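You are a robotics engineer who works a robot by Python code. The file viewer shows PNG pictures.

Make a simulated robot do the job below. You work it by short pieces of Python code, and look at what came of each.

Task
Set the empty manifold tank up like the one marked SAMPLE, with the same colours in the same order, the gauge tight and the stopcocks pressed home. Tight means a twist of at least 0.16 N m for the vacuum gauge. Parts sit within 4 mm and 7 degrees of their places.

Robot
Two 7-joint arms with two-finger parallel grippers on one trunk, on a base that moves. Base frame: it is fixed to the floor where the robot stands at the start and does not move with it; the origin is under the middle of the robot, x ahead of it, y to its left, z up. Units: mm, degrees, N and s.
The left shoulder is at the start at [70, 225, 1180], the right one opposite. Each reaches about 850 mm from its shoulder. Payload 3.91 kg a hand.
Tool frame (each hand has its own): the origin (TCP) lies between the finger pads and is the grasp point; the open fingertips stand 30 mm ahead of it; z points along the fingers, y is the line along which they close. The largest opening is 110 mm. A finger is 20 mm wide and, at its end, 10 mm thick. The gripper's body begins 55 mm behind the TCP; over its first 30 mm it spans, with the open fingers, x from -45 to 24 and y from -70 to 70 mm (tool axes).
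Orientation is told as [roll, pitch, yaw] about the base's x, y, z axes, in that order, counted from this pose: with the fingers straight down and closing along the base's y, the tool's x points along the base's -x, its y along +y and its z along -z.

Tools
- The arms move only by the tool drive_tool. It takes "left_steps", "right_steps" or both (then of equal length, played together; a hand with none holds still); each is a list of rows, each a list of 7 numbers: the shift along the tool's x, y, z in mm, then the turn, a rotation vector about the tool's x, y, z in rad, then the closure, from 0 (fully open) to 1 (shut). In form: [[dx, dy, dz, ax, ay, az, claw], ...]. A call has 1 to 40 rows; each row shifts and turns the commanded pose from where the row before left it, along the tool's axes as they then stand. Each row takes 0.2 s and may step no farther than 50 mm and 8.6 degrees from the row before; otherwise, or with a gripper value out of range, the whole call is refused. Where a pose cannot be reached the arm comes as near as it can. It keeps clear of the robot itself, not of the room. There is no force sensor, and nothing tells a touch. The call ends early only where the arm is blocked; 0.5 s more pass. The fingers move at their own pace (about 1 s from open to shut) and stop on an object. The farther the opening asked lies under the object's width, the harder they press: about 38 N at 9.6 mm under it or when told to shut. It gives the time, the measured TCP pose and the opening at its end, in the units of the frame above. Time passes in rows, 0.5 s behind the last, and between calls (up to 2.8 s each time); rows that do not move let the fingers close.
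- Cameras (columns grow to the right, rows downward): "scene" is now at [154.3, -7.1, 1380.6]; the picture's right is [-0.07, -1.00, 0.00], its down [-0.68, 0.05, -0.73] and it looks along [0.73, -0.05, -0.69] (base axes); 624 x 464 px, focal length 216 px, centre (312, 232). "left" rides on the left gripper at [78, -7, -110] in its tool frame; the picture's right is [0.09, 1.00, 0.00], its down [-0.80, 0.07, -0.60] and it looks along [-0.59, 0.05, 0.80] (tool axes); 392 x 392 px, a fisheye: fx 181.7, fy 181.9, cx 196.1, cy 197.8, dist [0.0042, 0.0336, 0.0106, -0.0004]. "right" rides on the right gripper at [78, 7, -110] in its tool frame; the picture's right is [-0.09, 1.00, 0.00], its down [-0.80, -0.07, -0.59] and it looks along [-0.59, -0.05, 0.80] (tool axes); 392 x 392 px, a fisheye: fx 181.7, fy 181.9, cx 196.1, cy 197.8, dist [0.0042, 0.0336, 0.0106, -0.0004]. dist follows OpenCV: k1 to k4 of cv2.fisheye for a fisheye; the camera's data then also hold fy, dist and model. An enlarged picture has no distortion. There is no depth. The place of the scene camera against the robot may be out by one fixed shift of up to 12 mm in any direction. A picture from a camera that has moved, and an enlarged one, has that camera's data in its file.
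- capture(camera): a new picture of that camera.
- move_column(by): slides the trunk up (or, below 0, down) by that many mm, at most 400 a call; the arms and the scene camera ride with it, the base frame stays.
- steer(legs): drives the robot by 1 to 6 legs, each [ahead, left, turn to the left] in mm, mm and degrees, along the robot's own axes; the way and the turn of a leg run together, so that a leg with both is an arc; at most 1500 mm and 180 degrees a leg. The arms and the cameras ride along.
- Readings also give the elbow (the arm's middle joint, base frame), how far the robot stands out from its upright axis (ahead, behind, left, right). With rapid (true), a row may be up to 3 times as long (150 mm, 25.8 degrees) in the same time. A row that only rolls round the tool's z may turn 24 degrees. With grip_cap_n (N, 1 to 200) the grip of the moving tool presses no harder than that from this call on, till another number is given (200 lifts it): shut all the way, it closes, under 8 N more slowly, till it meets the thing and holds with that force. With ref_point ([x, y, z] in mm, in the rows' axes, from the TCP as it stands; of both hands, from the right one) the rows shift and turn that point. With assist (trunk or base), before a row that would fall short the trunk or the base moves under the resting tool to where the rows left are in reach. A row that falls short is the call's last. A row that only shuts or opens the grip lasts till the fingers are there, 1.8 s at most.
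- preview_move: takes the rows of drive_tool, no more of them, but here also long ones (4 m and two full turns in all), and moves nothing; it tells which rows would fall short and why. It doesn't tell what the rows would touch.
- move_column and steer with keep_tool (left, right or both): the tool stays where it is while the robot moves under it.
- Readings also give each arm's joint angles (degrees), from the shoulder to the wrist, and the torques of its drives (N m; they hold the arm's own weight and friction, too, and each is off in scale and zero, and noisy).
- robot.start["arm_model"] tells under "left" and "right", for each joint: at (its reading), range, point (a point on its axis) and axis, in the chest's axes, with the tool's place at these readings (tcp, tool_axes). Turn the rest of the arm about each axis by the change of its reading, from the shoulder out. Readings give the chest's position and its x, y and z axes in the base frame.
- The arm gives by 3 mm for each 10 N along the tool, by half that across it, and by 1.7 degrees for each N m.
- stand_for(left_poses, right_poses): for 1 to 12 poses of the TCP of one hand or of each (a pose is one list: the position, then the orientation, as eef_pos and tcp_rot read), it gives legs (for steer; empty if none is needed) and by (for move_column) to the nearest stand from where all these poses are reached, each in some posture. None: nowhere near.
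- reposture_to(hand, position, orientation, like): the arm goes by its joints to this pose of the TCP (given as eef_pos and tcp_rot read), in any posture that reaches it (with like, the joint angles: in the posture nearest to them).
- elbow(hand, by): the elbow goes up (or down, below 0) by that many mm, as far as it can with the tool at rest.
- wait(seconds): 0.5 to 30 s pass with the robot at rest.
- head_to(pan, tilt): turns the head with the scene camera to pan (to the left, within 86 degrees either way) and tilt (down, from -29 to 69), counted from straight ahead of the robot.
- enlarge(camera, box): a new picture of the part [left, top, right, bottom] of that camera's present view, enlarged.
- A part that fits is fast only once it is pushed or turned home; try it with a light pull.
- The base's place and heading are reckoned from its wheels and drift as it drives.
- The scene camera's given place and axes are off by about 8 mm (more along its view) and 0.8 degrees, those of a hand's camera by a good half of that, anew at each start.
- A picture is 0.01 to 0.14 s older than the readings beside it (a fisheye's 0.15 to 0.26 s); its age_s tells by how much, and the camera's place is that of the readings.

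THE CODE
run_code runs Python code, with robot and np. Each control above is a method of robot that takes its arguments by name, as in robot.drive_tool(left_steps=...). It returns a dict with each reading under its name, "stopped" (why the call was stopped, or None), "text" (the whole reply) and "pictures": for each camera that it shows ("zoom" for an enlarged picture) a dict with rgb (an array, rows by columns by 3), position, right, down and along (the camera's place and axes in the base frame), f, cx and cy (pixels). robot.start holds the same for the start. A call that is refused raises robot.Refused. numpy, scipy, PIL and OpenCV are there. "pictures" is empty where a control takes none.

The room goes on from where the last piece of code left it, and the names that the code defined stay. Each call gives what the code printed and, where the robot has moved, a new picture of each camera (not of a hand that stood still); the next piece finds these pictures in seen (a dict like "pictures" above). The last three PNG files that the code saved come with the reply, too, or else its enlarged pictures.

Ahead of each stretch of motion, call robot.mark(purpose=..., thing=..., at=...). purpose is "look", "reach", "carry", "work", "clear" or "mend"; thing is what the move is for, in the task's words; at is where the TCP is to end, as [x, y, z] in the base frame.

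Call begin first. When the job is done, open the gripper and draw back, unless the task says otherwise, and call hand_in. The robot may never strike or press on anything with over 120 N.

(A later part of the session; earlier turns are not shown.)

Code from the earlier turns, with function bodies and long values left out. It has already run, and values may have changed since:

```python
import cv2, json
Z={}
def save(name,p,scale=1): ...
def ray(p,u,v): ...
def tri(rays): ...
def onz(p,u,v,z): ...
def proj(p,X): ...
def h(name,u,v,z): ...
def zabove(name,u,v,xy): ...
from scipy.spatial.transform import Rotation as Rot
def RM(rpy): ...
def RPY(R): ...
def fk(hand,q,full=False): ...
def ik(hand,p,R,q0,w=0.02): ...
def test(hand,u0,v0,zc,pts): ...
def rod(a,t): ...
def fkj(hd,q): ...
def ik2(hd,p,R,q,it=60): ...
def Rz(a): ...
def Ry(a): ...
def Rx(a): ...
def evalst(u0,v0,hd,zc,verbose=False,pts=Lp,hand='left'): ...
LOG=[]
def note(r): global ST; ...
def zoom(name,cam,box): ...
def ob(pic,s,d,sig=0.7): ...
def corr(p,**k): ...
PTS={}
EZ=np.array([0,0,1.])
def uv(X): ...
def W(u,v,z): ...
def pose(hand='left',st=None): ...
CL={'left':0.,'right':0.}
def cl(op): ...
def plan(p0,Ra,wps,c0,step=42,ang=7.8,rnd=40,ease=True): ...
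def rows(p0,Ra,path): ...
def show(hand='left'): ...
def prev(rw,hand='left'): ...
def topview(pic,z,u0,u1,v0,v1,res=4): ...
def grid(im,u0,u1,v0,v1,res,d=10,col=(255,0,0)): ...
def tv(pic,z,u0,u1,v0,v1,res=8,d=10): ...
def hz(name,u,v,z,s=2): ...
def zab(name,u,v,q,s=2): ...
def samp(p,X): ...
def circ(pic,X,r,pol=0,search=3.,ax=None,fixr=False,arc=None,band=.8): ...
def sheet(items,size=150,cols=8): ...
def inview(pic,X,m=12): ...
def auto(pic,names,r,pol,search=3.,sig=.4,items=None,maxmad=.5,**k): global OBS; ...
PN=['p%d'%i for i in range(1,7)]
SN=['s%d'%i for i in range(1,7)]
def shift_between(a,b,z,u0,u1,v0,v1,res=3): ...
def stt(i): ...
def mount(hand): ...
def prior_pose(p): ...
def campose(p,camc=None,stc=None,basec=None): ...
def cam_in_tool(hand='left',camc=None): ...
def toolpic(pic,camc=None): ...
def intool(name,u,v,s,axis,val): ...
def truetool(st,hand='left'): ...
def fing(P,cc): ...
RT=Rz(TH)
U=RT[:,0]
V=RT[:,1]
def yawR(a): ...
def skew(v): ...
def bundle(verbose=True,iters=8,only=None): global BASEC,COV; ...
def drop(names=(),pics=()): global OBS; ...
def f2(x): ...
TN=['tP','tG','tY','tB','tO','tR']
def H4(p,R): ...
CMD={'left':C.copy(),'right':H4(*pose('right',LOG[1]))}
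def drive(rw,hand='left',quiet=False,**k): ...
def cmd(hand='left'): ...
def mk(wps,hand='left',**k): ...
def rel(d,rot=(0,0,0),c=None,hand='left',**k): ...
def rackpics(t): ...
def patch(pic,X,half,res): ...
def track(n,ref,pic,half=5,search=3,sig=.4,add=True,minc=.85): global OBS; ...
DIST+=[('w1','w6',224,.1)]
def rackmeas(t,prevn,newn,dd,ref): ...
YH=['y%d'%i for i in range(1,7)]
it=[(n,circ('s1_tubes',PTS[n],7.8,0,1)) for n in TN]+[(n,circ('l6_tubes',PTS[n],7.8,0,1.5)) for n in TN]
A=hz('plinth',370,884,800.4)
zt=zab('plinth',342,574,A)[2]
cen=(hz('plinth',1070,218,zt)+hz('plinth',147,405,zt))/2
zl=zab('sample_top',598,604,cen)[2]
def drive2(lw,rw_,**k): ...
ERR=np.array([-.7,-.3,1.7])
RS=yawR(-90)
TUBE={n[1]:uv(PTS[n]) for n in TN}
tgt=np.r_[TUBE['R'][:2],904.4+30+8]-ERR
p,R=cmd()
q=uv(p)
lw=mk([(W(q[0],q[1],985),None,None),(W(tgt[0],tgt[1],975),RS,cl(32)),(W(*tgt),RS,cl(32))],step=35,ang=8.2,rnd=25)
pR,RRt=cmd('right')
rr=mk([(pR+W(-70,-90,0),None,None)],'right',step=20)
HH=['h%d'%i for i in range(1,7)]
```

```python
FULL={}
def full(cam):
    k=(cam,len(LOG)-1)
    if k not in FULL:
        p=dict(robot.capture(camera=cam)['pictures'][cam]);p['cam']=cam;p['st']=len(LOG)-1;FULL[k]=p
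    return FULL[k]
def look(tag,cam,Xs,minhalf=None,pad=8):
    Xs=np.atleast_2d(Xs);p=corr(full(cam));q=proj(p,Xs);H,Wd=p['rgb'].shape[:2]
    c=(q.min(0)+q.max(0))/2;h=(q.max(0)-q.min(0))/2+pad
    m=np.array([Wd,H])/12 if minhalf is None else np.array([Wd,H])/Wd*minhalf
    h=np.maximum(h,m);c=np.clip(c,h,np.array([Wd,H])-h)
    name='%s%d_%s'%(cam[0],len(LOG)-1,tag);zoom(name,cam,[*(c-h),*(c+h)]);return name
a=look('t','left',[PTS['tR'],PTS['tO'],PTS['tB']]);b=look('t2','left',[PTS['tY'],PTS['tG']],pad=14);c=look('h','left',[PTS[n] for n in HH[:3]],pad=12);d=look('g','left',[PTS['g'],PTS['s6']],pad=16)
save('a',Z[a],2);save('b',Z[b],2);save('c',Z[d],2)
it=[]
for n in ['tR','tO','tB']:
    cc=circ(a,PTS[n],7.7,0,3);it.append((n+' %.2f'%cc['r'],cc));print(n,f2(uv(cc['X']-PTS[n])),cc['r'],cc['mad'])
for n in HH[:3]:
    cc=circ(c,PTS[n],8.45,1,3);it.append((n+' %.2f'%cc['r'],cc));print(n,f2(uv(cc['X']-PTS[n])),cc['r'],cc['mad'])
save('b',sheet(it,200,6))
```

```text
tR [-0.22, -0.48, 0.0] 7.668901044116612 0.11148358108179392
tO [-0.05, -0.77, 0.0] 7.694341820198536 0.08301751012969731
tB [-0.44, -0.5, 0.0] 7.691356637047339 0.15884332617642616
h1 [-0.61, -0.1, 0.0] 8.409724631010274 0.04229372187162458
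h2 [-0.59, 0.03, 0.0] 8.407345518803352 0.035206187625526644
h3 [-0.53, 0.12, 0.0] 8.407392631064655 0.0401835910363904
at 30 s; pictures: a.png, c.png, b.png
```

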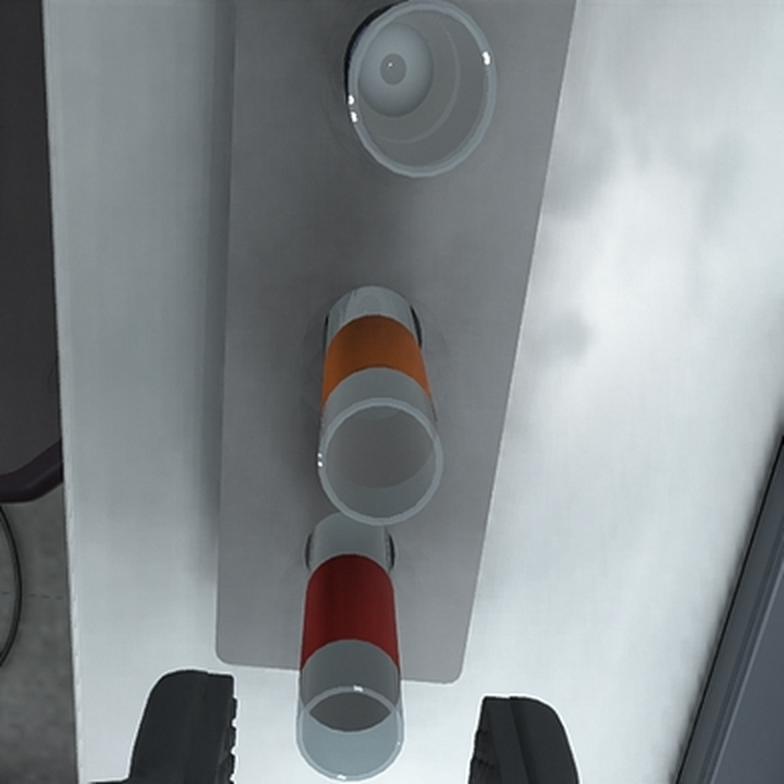

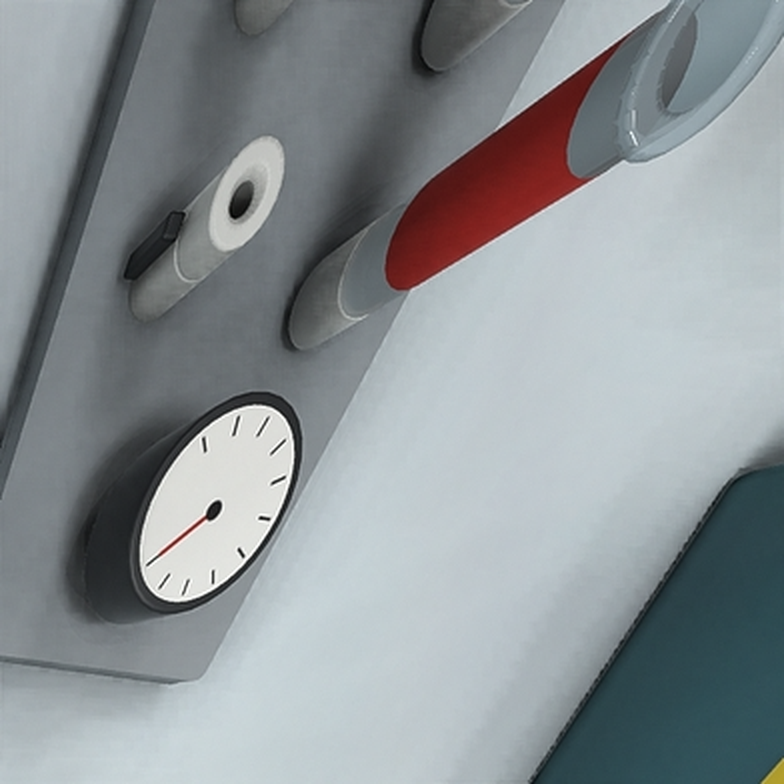

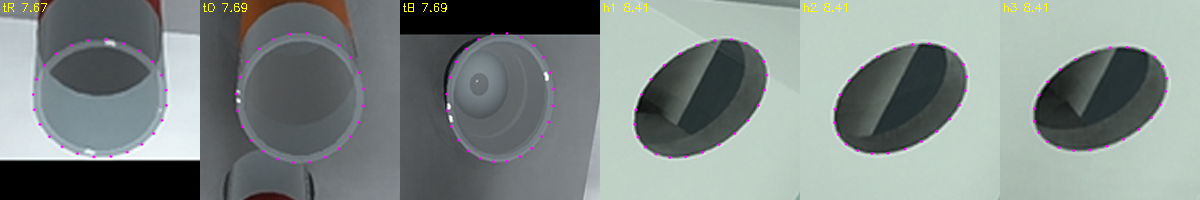

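```python
auto(a,['tR','tO','tB'],7.7,0,2,sig=.5);auto(b,['tY','tG'],7.7,0,2,sig=.5);auto(c,HH[:3],8.45,1,2,sig=.25);auto('l6_tubes',TN,7.75,0,2,sig=.4)
ob(d,2,dict(g=(214,509),s6=(241,201)),.6)
bundle()
for n in TN+HH:print(n,f2(uv(PTS[n])))
def herr(hand='left'):
    P,R=truetool(len(LOG)-1,hand);e=uv(P-cmd(hand)[0]);print('true',f2(uv(P)),f2(RPY(RT.T@R)),'true-cmd',f2(e));return e
e=herr()
q=uv(PTS['tR']);tgt=np.r_[q[:2],q[2]+30-12]-e
r=drive(mk([(W(*tgt),None,cl(26))],step=10)+[[0,0,0,0,0,0,1.]],grip_cap_n=15)
```

```text
('scene', [-7.83, 6.4, 6.64, -0.38, -0.04, -0.11]) ('left', [-0.02, -2.29, 1.24, 0.42, -0.09, -0.15]) ('right', [7.61, -1.16, -9.48, -0.03, -0.08, 0.17])
l12_t 3 rms 0.15 worst tO [-0.1 -0.3] stc [0.18, -0.19, -0.45, -0.03, -0.01, 0.07]
l12_t2 1 rms 0.10 worst tY [-0.1 -0.1] stc [0.18, -0.19, -0.45, -0.03, -0.01, 0.07]
l12_h 3 rms 0.02 worst h3 [-0.  0.] stc [0.18, -0.19, -0.45, -0.03, -0.01, 0.07]
l12_g 2 rms 0.20 worst g [-0.1  0.4] stc [0.18, -0.19, -0.45, -0.03, -0.01, 0.07]
tP [526.1, -264.55, 905.31]
tG [525.85, -302.45, 905.1]
tY [525.52, -340.45, 904.86]
tB [525.31, -378.43, 904.95]
tO [524.99, -416.43, 905.09]
tR [524.78, -454.53, 905.1]
h1 [662.87, -434.17, 858.02]
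h2 [662.64, -464.2, 858.02]
h3 [662.4, -494.22, 858.02]
h4 [661.53, -598.18, 858.13]
h5 [661.3, -628.16, 858.14]
h6 [661.05, -658.16, 858.09]
true [525.09, -453.85, 941.38] [0.03, 0.21, -90.0] true-cmd [-0.45, 0.64, 0.68]
left t 32.5 uvz [526.6, -454.46, 923.6] rpy [0.0, 0.2, -90.1] open 14.3 q [85.5, 24.8, -117.7, 120.3, -65.9, -18.2, 114.7] tau [11.09, 0.7, 4.5, 0.34, -0.18, 0.11, -0.14] chest z 1335.1 stopped None
   read-cmd [1.38, 0.71, 1.18] [0.2, -0.0, -0.1]
at 33 s; pictures: scene, left
```

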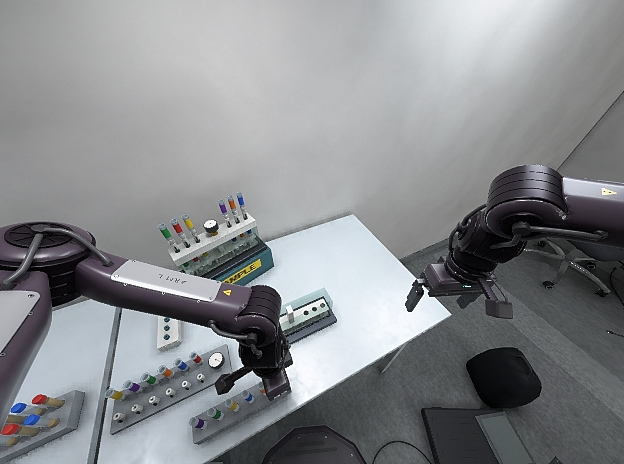

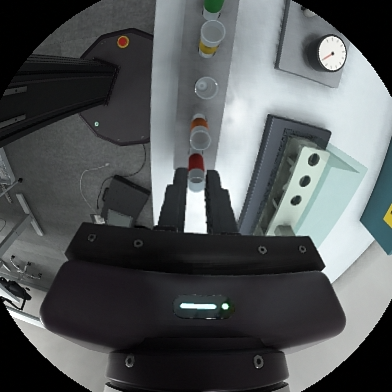

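```python
zoom('l13_grip','left',[163,135,229,201]);save('a',Z['l13_grip'],2)
def tube_path(hn,e=np.array([-.5,0,1.5])):
    q=uv(cmd()[0]);hh=uv(PTS[hn])-e
    dv=hh[1]-q[1]
    return [(W(q[0],q[1],968),None,None),(W(q[0]+45,q[1]+np.clip(.12*dv,-20,20),1035),None,None),(W(hh[0]-45,hh[1]-np.clip(.25*dv,-60,60),1054),None,None),(W(hh[0],hh[1],1052),None,None),(W(hh[0],hh[1],hh[2]+118+9),None,None)]
def safe(rw,hand='left',**k):
    pr=robot.preview_move(**{hand+'_steps':rw})
    if 'every row' not in pr['text']: print('NOT RUN:',pr['text']);return None
    return drive(rw,hand,**k)
robot.mark(purpose='carry',thing='red tube',at=(PTS['h2']+[0,0,84]).tolist())
r=safe(mk(tube_path('h2'),step=32,rnd=22))
zoom('l14_t','left',[160,105,236,205]);save('b',Z['l14_t'],3)
n_=look('t','scene',[PTS['h1'],PTS['h3'],PTS['h2']+[0,0,110]],pad=10);save('c',Z[n_],2)
```

```text
left t 35.3 uvz [662.02, -463.66, 985.3] rpy [0.1, 0.2, -90.1] open 14.3 q [100.8, 30.4, -119.9, 107.7, -64.2, 1.5, 97.3] tau [13.64, 0.09, 5.71, -2.14, -0.15, 0.06, -0.1] chest z 1335.3 stopped None
   read-cmd [-1.12, 0.54, 1.78] [0.2, -0.1, -0.1]
at 35 s; pictures: scene, left, a.png, b.png, c.png
```

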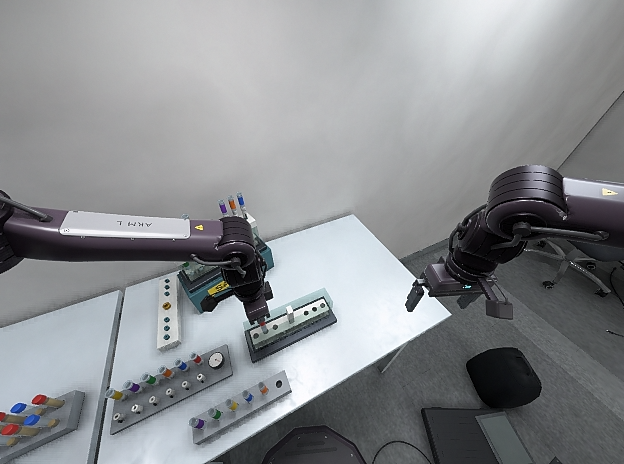

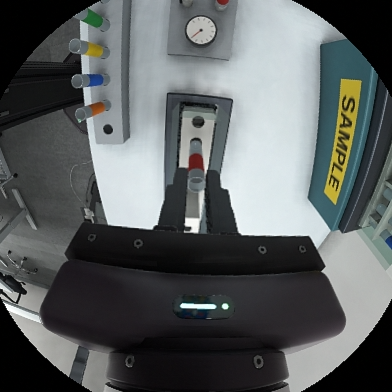

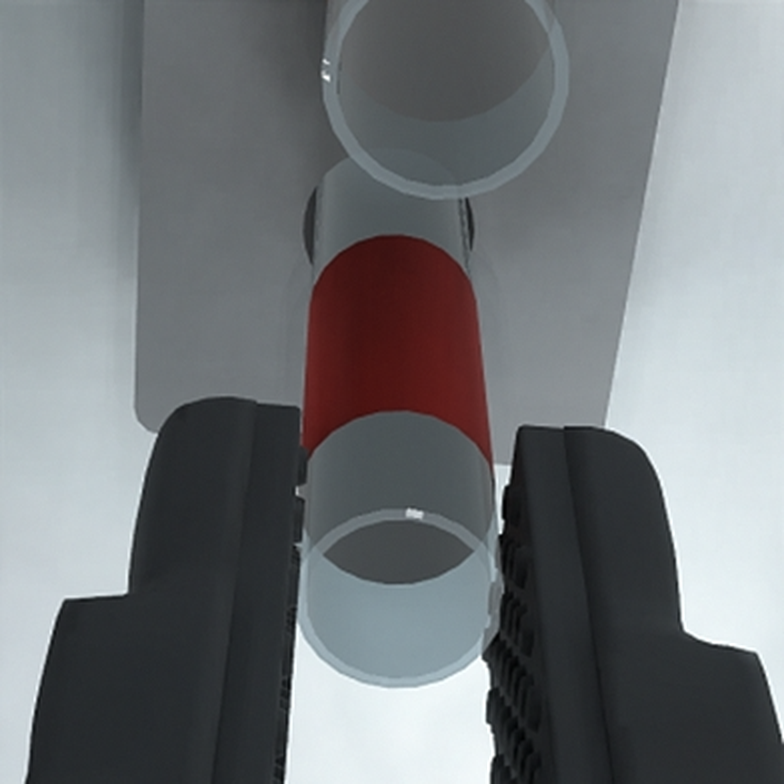

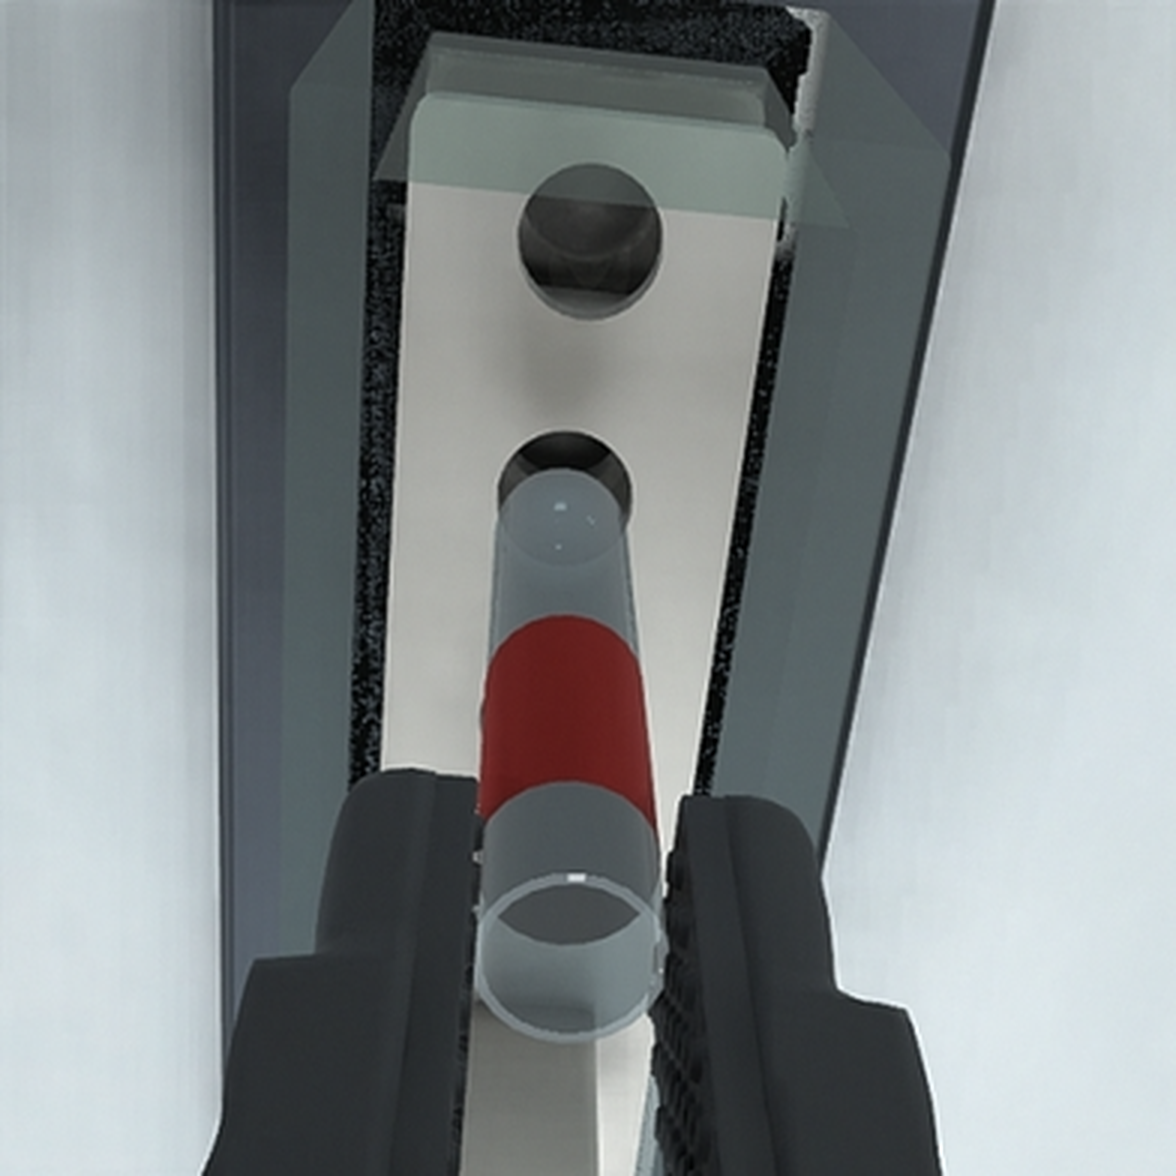

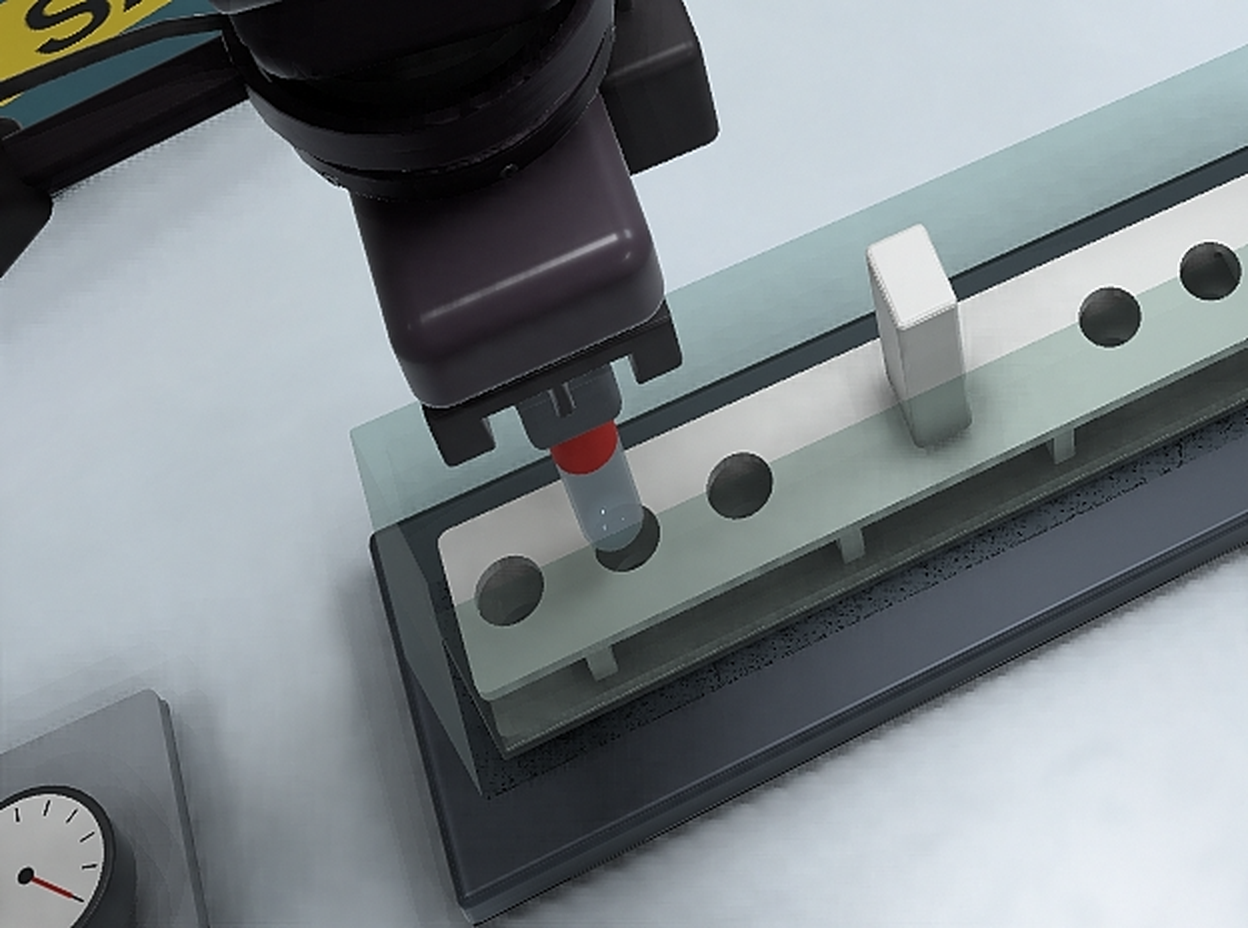

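```python
def sphere(pic,X,r=7.7,search=3):
    p=corr(pic);d=X-p['position'];d/=np.linalg.norm(d);e1=-EZ+d*d[2];e1/=np.linalg.norm(e1);e2=np.cross(d,e1)
    return circ(pic,X,r,0,search,ax=(e1,e2),fixr=True,arc=np.arange(-100,101,4.))
def mark_px(pic,pts,s=3,box=None):
    im=cv2.resize(np.ascontiguousarray(Z[pic]['rgb']),None,fx=s,fy=s,interpolation=cv2.INTER_CUBIC);p=corr(pic)
    for X in pts:
        q=proj(p,X)*s-.5;cv2.circle(im,(int(q[0]*16),int(q[1]*16)),20,(255,0,255),-1,cv2.LINE_AA,4)
    if box is not None:
        c=proj(p,box[0])*s;im=cv2.getRectSubPix(im,(box[1],box[1]),(float(c[0]),float(c[1])))
    return im
def ring(X,r,e1=None,e2=None,n=24):
    e1=U if e1 is None else e1;e2=V if e2 is None else e2
    return [X+r*(np.cos(a)*e1+np.sin(a)*e2) for a in np.linspace(0,2*np.pi,n,endpoint=False)]
def tube_meas(hn,free,lp=None,sp=None):
    k=len(LOG)-1
    if lp is None:
        lp='l%d_t'%k;zoom(lp,'left',[160,105,236,205]);sp=look('t','scene',[PTS[hn]+40*V,PTS[hn]-40*V,PTS[hn]+[0,0,60]],pad=10)
    lg=look('g','left',[PTS['g']],pad=16) if inview(full('left'),PTS['g'],25) else None
    auto(lp,free+[hn],8.45,1,2,sig=.35);auto(sp,free,8.45,1,2,sig=.3)
    bundle(verbose=False);e=herr();P,R=truetool(k)
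    X=P+110.5*R[:,2];cs=[sphere(lp,X),sphere(sp,X)]
    X,res=tri([ray(c['pic'],*c['px']) for c in cs]);d=uv(X-PTS[hn])
    print('ball - hole',f2(d),'res',res,'in tool',f2(R.T@(X-P)),[round(c['mad'],2) for c in cs])
    ims=[]
    for pic,s in((lp,3),(sp,4)):
        dd=X-corr(pic)['position'];dd/=np.linalg.norm(dd);e1=np.cross(dd,U);e1/=np.linalg.norm(e1)
        ims.append(mark_px(pic,ring(X,7.7,e1,np.cross(dd,e1))+ring(PTS[hn],8.45),s,(X,450)))
    save('a',np.hstack(ims));return d
d=tube_meas('h2',['h1','h3','h4'],'l14_t',n_)
```

```text
true [662.48, -463.88, 985.69] [0.22, 0.18, -90.04] true-cmd [-0.65, 0.32, 2.16]
ball - hole [-0.81, 1.29, 16.42] res [0.3 0.3] in tool [0.62, -1.22, 111.33] [np.float64(0.12), np.float64(0.08)]
at 35 s; pictures: a.png
```

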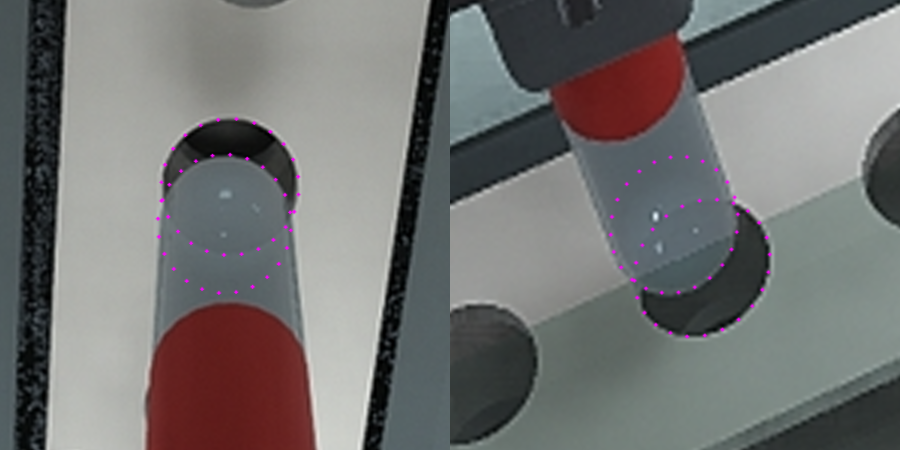

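```python
p,R=cmd()
r=drive(mk([(p+W(-d[0],-d[1],-7),None,None),(p+W(-d[0],-d[1],-44),None,None)],step=9,rnd=3))
k=len(LOG)-1;lp='l%d_t'%k;zoom(lp,'left',[160,105,236,205]);save('a',Z[lp],2)
n_=look('t','scene',[PTS['h1'],PTS['h3'],PTS['h2']+[0,0,60]],pad=10);save('c',Z[n_],2)
auto(lp,['h1'],8.45,1,2,sig=.3);auto(n_,['h1','h3','h4'],8.45,1,2,sig=.3);bundle(verbose=False);herr()
```

```text
left t 37.2 uvz [662.29, -465.92, 941.9] rpy [0.1, 0.3, -90.1] open 14.3 q [95.1, 28.2, -121.7, 103.2, -60.6, -2.3, 95.3] tau [13.49, -0.09, 5.11, -1.32, -0.06, 0.12, -0.11] chest z 1335.3 stopped None
   read-cmd [-1.66, -0.43, 2.38] [0.3, -0.1, -0.1]
true [663.09, -465.52, 941.59] [0.18, 0.22, -90.09] true-cmd [-0.86, -0.03, 2.07]
at 37 s; pictures: scene, left, a.png, c.png
```

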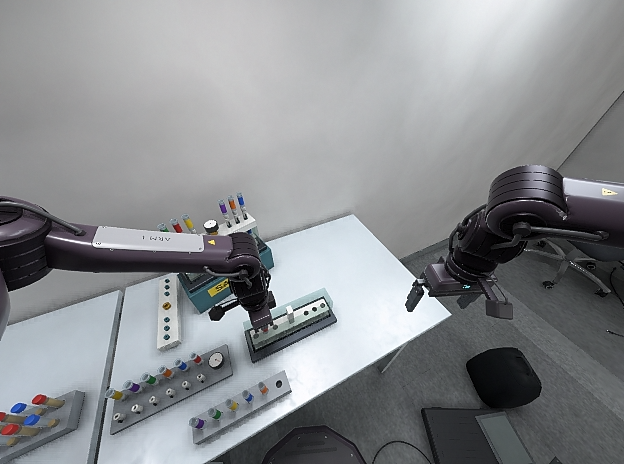

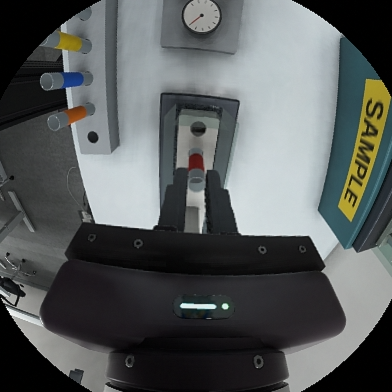

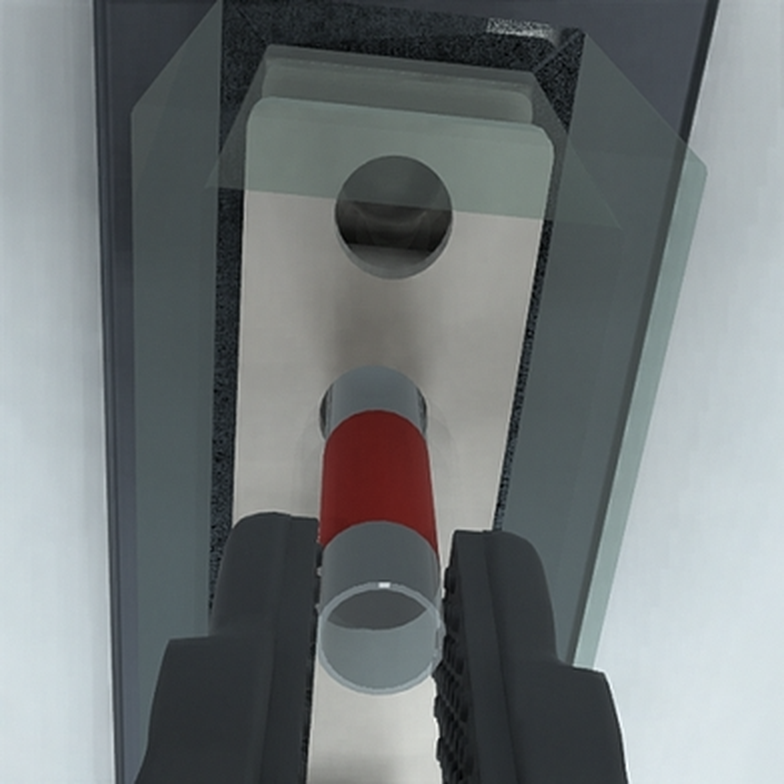

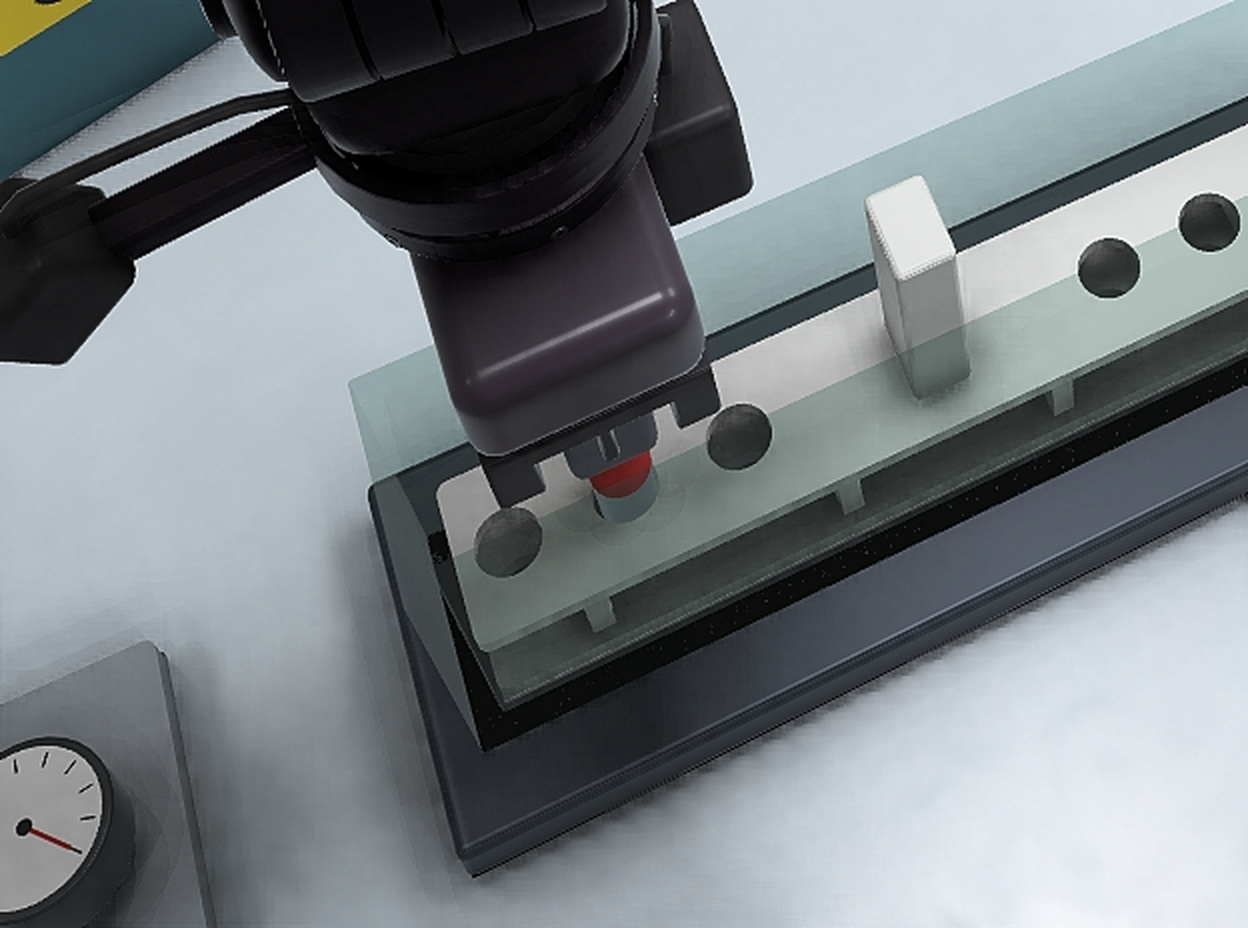

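```python
def top_in_tool(pic,z0=18.):
    p=toolpic(pic);ex,ey=np.eye(3)[:2]
    c=circ(p,np.array([0,0,z0]),7.7,0,5,ax=(ex,ey));return c
c0=top_in_tool(lp)
robot.mark(purpose='clear',thing='red tube',at=(PTS['h2']+[0,0,115]).tolist())
r=drive([[0,0,0,0,0,0,cl(22)]],grip_cap_n=15)
k=len(LOG)-1;lp2='l%d_t'%k;zoom(lp2,'left',[160,105,236,205]);save('a',Z[lp2],2)
c1=top_in_tool(lp2);print(c0['X'],c0['r'],c1['X'],c1['r'])
```

```text
left t 38.0 uvz [662.23, -465.79, 940.0] rpy [-0.1, -0.1, -89.9] open 21.4 q [95.0, 28.6, -121.7, 103.2, -60.2, -2.2, 94.9] tau [13.89, 0.59, 5.44, -1.33, -0.2, 0.07, -0.06] chest z 1335.2 stopped None
   read-cmd [-1.71, -0.3, 0.48] [-0.1, 0.1, 0.1]
[ 1.4 -0.1 18. ] 7.576719698405554 [ 1.1 -3.1 18. ] 7.641466470127484
at 38 s; pictures: scene, left, a.png
```

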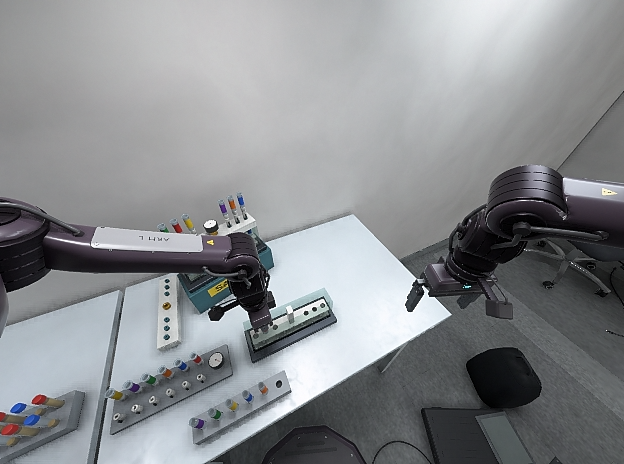

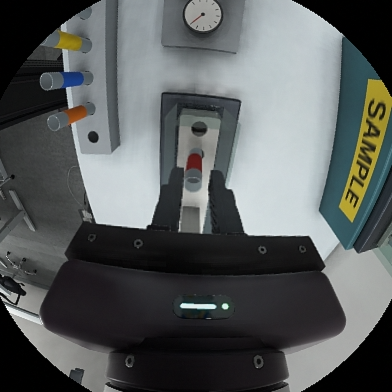

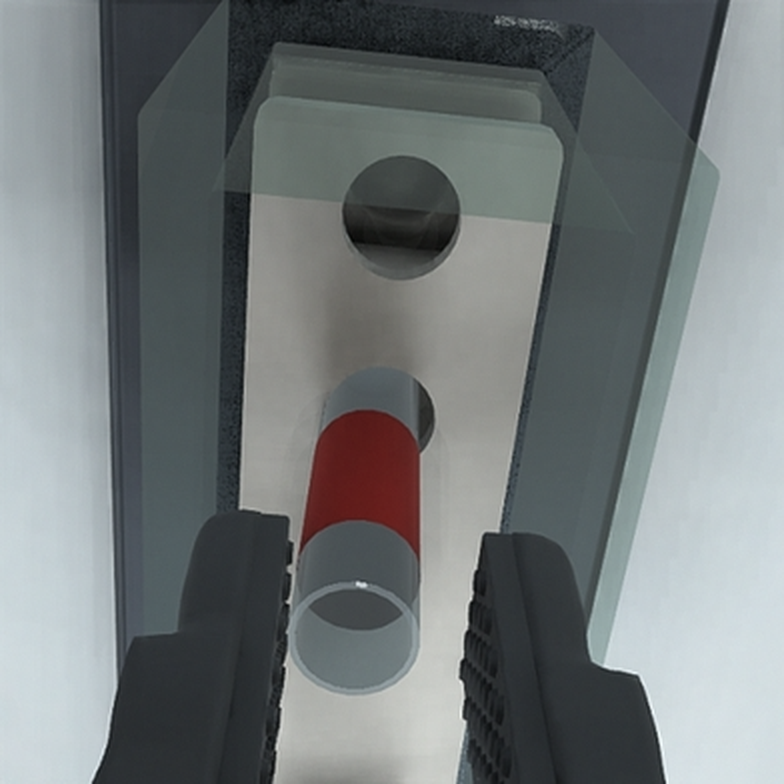

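```python
COL=dict(G='green',R='red',Y='yellow',P='purple',O='orange',B='blue')
def tube_pick(c):
    t=uv(PTS['t'+c]);g=np.r_[t[:2],t[2]+18]-[-.3,.4,1.0];q=uv(cmd()[0])
    robot.mark(purpose='reach',thing=COL[c]+' tube',at=W(*g).tolist())
    rw=mk([(W(q[0],q[1],972),None,cl(26)),(W(g[0],g[1],962),RS,cl(32)),(W(*g),None,cl(28))],step=36,rnd=22)
    r=safe(rw+[[0,0,0,0,0,0,cl(28)],[0,0,0,0,0,0,1.]])
    return r is not None and 13<ST['left_opening']<15.6
def tube_carry(c,hn,free):
    robot.mark(purpose='carry',thing=COL[c]+' tube',at=(PTS[hn]+[0,0,84]).tolist())
    if safe(mk(tube_path(hn,np.array([-1.2,.8,2.])),step=34,rnd=22)) is None:return None
    return tube_meas(hn,free)
def tube_in(c,hn,d):
    p,R=cmd();dz=-(d[2]+27.8)
    drive(mk([(p+W(-d[0],-d[1],-7),None,None),(p+W(-d[0],-d[1],dz),None,None)],step=10,rnd=3))
    e=uv(pose()[0]-cmd()[0])
    if e[2]>4.5: print('held up');return False
    robot.mark(purpose='clear',thing=COL[c]+' tube',at=(PTS[hn]+[0,0,115]).tolist())
    drive([[0,0,0,0,0,0,cl(22)]],quiet=True)
    zoom('tmp','left',[160,105,236,205]);save('b',Z['tmp'],1.5);return True
if tube_pick('O'):
    d=tube_carry('O','h5',['h4','h6'])
```

```text
left t 41.2 uvz [524.76, -418.99, 924.3] rpy [0.0, 0.1, -90.0] open 14.7 q [89.8, 29.6, -124.4, 126.1, -61.2, -19.8, 113.5] tau [9.91, 0.49, 3.74, 0.86, -0.12, 0.2, -0.12] chest z 1335.1 stopped None
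   read-cmd [-0.34, -2.08, 2.33] [0.1, 0.0, -0.0]
left t 44.6 uvz [664.09, -630.16, 986.9] rpy [0.0, 0.1, -90.0] open 14.6 q [98.5, -0.7, -118.8, 76.6, -63.5, 14.5, 100.6] tau [16.27, 1.92, 4.84, -3.63, -0.15, 0.14, -0.11] chest z 1333.9 stopped None
   read-cmd [1.91, -1.13, 3.85] [0.1, 0.0, -0.0]
skip l18_t h6 (np.float64(10.06), np.float64(0.32))
true [662.03, -630.41, 986.07] [-0.05, 0.14, -90.17] true-cmd [-0.16, -1.39, 3.02]
ball - hole [1.59, -0.16, 18.65] res [0.1 0.1] in tool [1.77, 0.98, 109.42] [np.float64(0.08), np.float64(0.15)]
at 45 s; pictures: scene, left, a.png
```

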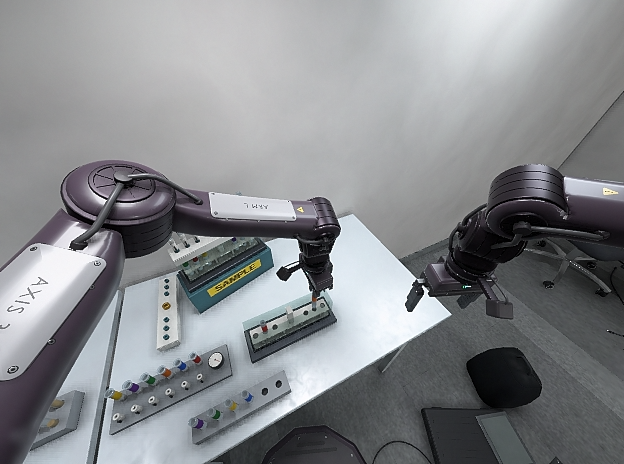

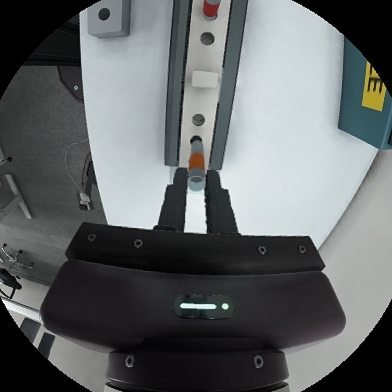

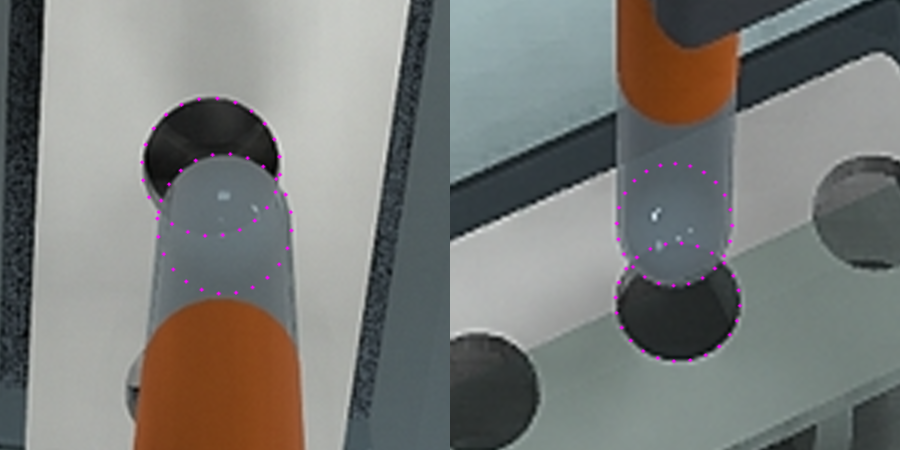

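```python
def tube_in(c,hn,d):
    p,R=cmd();P=truetool(len(LOG)-1)[0];dz=.5*(-(d[2]+27.6))+.5*(941.3-P[2])
    drive(mk([(p+W(-d[0],-d[1],-7),None,None),(p+W(-d[0],-d[1],dz),None,None)],step=10,rnd=3))
    e=uv(pose()[0]-cmd()[0])
    if e[2]>5.5: print('held up');return False
    robot.mark(purpose='clear',thing=COL[c]+' tube',at=(PTS[hn]+[0,0,115]).tolist())
    drive([[0,0,0,0,0,0,cl(21)]],quiet=True)
    zoom('tmp','left',[160,105,236,205]);save('b',Z['tmp'],1.5);return True
if tube_in('O','h5',d) and tube_pick('B'):
    d=tube_carry('B','h6',['h4'])
```

```text
left t 46.2 uvz [660.22, -629.35, 942.2] rpy [0.0, 0.1, -90.0] open 14.6 q [92.9, -2.5, -121.2, 72.4, -60.8, 11.8, 99.3] tau [13.22, 0.82, 3.77, -2.81, 0.03, 0.03, -0.08] chest z 1335.7 stopped None
   read-cmd [-0.38, -0.48, 4.66] [0.1, 0.0, -0.0]
left t 51.7 uvz [525.75, -379.16, 924.5] rpy [0.1, -0.1, -89.8] open 14.6 q [89.6, 38.3, -127.2, 130.2, -59.9, -23.6, 107.9] tau [10.19, 0.31, 3.76, 1.75, -0.24, 0.18, -0.05] chest z 1336.9 stopped None
   read-cmd [0.23, -0.17, 2.6] [-0.1, -0.1, 0.2]
left t 55.5 uvz [662.19, -660.24, 985.7] rpy [0.2, 0.0, -89.9] open 14.6 q [96.8, -6.3, -118.5, 68.4, -64.7, 16.4, 99.0] tau [15.85, 1.47, 4.76, -3.79, -0.08, -0.03, -0.03] chest z 1334.8 stopped None
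   read-cmd [-0.11, -1.19, 2.78] [0.0, -0.2, 0.1]
true [662.27, -660.06, 985.55] [0.15, 0.03, -90.08] true-cmd [-0.03, -1.01, 2.63]
ball - hole [1.81, -0.43, 18.37] res [0. 0.] in tool [1.31, 0.39, 109.23] [np.float64(0.17), np.float64(0.18)]
at 56 s; pictures: scene, left, b.png, a.png
```

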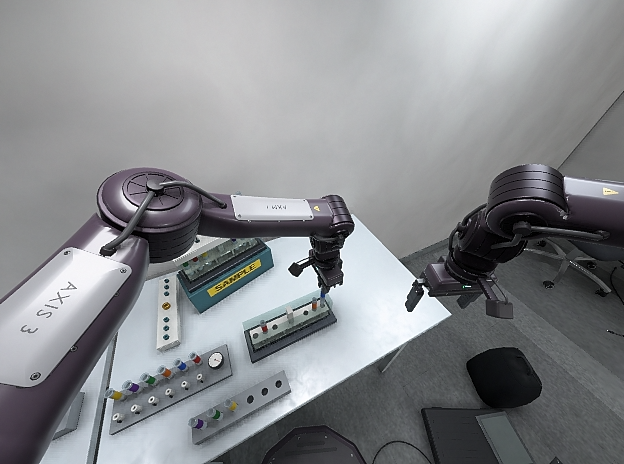

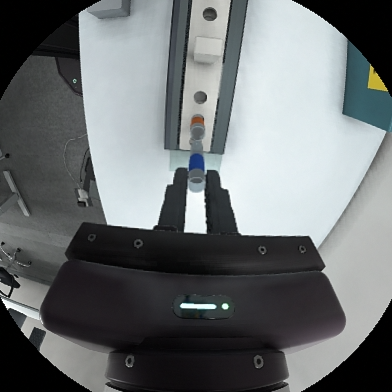

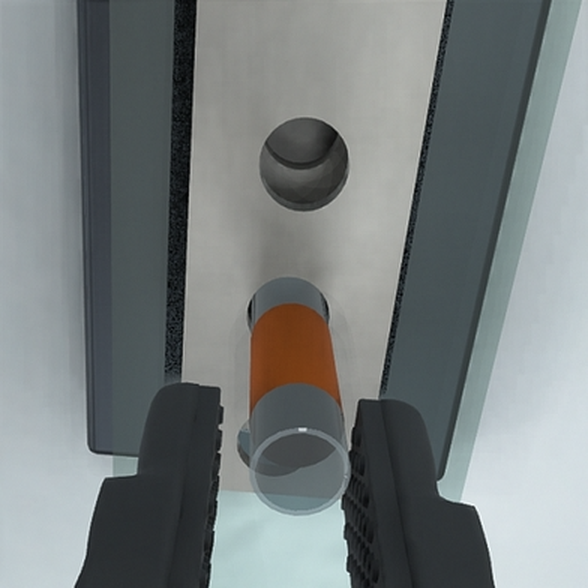

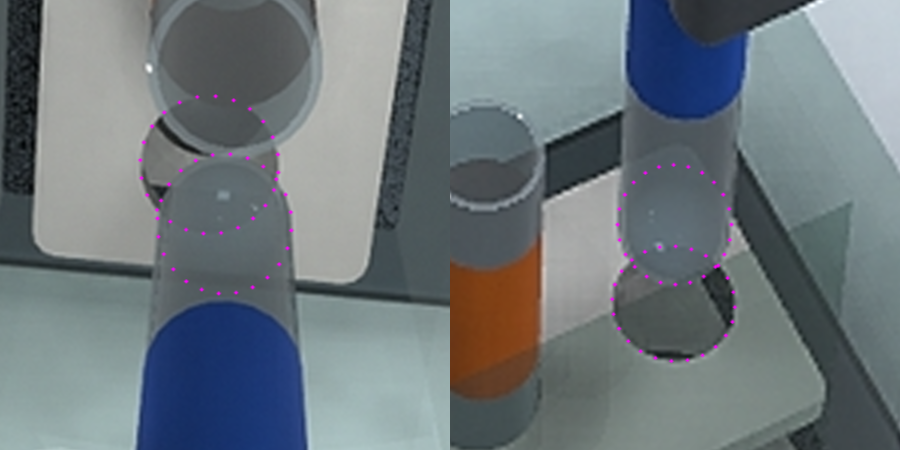

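```python
def tube_in(c,hn,d):
    p,R=cmd();P=truetool(len(LOG)-1)[0];dz=942.3-P[2]
    drive(mk([(p+W(-.8*d[0],-d[1],-7),None,None),(p+W(-.8*d[0],-d[1],dz),None,None)],step=10,rnd=3))
    e=uv(pose()[0]-cmd()[0])
    if e[2]>5.5: print('held up');return False
    robot.mark(purpose='clear',thing=COL[c]+' tube',at=(PTS[hn]+[0,0,115]).tolist())
    drive([[0,0,0,0,0,0,cl(21)]],quiet=True)
    zoom('tmp','left',[160,105,236,205]);save('b',Z['tmp'],1.5);return True
if tube_in('B','h6',d) and tube_pick('Y'):
    d=tube_carry('Y','h3',['h1','h4'])
```

```text
left t 57.2 uvz [662.63, -660.74, 942.1] rpy [0.1, 0.1, -89.7] open 14.6 q [91.5, -8.1, -121.0, 64.0, -61.9, 14.1, 97.6] tau [16.28, 0.43, 4.39, -3.35, -0.11, -0.02, -0.14] chest z 1334.8 stopped None
   read-cmd [1.78, -2.12, 2.43] [0.1, -0.1, 0.3]
left t 63.3 uvz [524.72, -342.18, 924.4] rpy [-0.3, 0.0, -89.9] open 14.6 q [87.0, 49.8, -125.5, 134.0, -62.1, -26.6, 100.3] tau [8.32, 0.13, 3.14, 1.65, -0.09, -0.02, -0.06] chest z 1332.2 stopped None
   read-cmd [-0.99, -1.16, 2.56] [-0.0, 0.3, 0.1]
left t 66.8 uvz [665.28, -497.76, 985.5] rpy [-0.1, 0.1, -89.9] open 14.6 q [99.7, 24.2, -119.1, 102.2, -63.7, 3.4, 98.6] tau [14.83, 1.12, 5.32, -2.02, -0.2, 0.12, -0.13] chest z 1339.1 stopped None
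   read-cmd [1.73, -2.66, 2.51] [0.1, 0.1, 0.1]
true [664.05, -497.65, 985.4] [-0.01, 0.03, -89.99] true-cmd [0.5, -2.56, 2.41]
ball - hole [2.46, -1.07, 17.59] res [0. 0.] in tool [2.21, 0.8, 109.78] [np.float64(0.13), np.float64(0.12)]
at 67 s; pictures: scene, left, b.png, a.png
```

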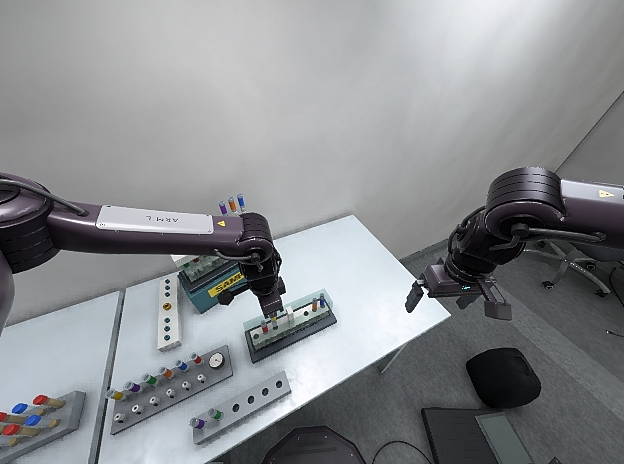

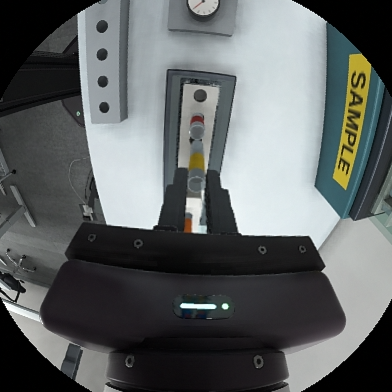

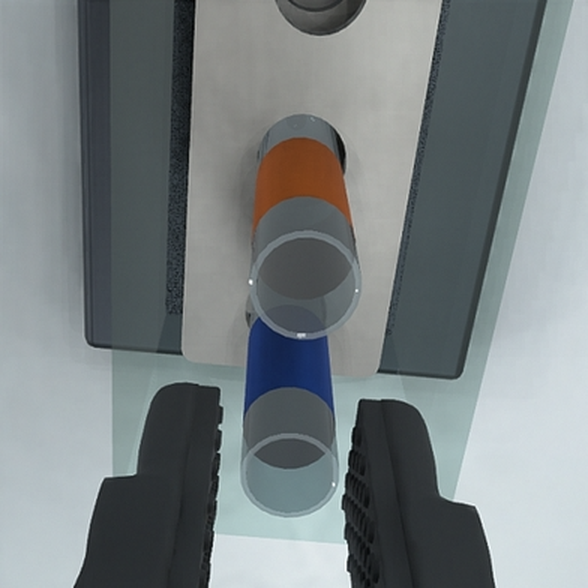

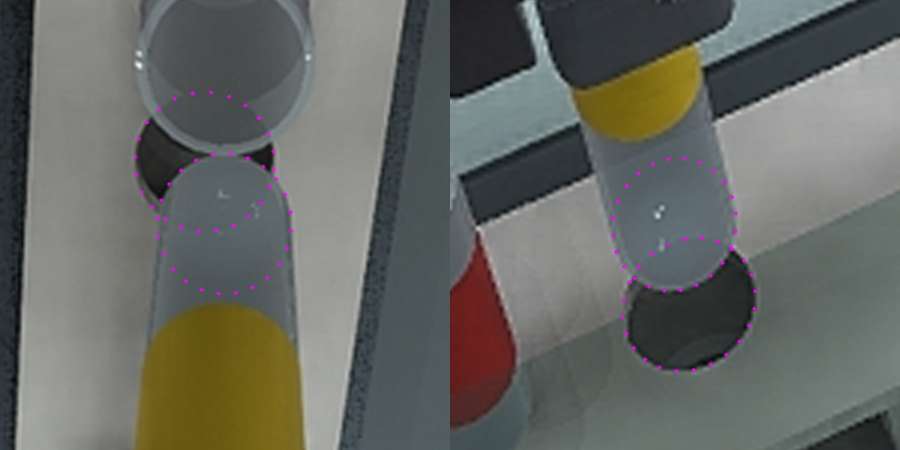

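```python
def tube_pick(c,e):
    t=uv(PTS['t'+c]);g=np.r_[t[:2],t[2]+18]-e;q=uv(cmd()[0])
    robot.mark(purpose='reach',thing=COL[c]+' tube',at=W(*g).tolist())
    rw=mk([(W(q[0],q[1],968),None,cl(26)),(W(g[0],g[1],952),RS,cl(32)),(W(*g),None,cl(28))],step=36,rnd=18)
    r=safe(rw+[[0,0,0,0,0,0,cl(28)],[0,0,0,0,0,0,1.]])
    return r is not None and 13<ST['left_opening']<15.6
def tube_path(hn,e):
    q=uv(cmd()[0]);hh=uv(PTS[hn])-e;dv=hh[1]-q[1]
    return [(W(q[0],q[1],962),None,None),(W(q[0]+55,q[1]+np.clip(.12*dv,-20,20),1015),None,None),(W(hh[0]-45,hh[1]-np.clip(.3*dv,-80,80),1054),None,None),(W(hh[0],hh[1],1052),None,None),(W(hh[0],hh[1],hh[2]+118+9),None,None)]
def tube_carry(c,hn,free,e):
    robot.mark(purpose='carry',thing=COL[c]+' tube',at=(PTS[hn]+[0,0,84]).tolist())
    if safe(mk(tube_path(hn,e),step=34,rnd=18)) is None:return None
    return tube_meas(hn,free)
if tube_in('Y','h3',d) and tube_pick('G',np.array([-.3,-1.2,2.0])):
    d=tube_carry('G','h1',['h4'],np.array([.8,-1.5,2.4]))
```

```text
left t 68.5 uvz [662.94, -496.6, 942.0] rpy [-0.1, 0.1, -89.9] open 14.6 q [94.4, 22.9, -121.1, 99.1, -60.3, -0.6, 97.1] tau [14.56, 0.9, 5.46, -1.53, -0.16, 0.04, -0.11] chest z 1339.1 stopped None
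   read-cmd [1.36, -2.58, 2.11] [0.1, 0.1, 0.1]
left t 74.3 uvz [526.29, -304.42, 922.7] rpy [-0.1, 0.1, -89.9] open 14.6 q [81.3, 62.2, -123.7, 134.9, -60.9, -31.1, 87.9] tau [6.83, 1.26, 3.14, 2.24, -0.16, 0.11, -0.12] chest z 1342.2 stopped None
   read-cmd [0.25, -2.96, 1.61] [0.1, 0.1, 0.1]
left t 77.9 uvz [662.47, -433.97, 985.3] rpy [-0.1, 0.1, -89.9] open 14.6 q [99.7, 36.6, -119.4, 111.0, -65.3, -1.0, 94.4] tau [13.88, 0.38, 5.35, -1.76, -0.31, 0.16, -0.14] chest z 1339.0 stopped None
   read-cmd [0.49, -1.17, 2.6] [0.1, 0.1, 0.1]
true [662.64, -434.25, 984.91] [-0.05, -0.02, -89.98] true-cmd [0.66, -1.45, 2.21]
ball - hole [-0.08, -0.78, 17.02] res [0.1 0.1] in tool [-0.8, 0.09, 109.77] [np.float64(0.1), np.float64(0.11)]
at 78 s; pictures: scene, left, b.png, a.png
```

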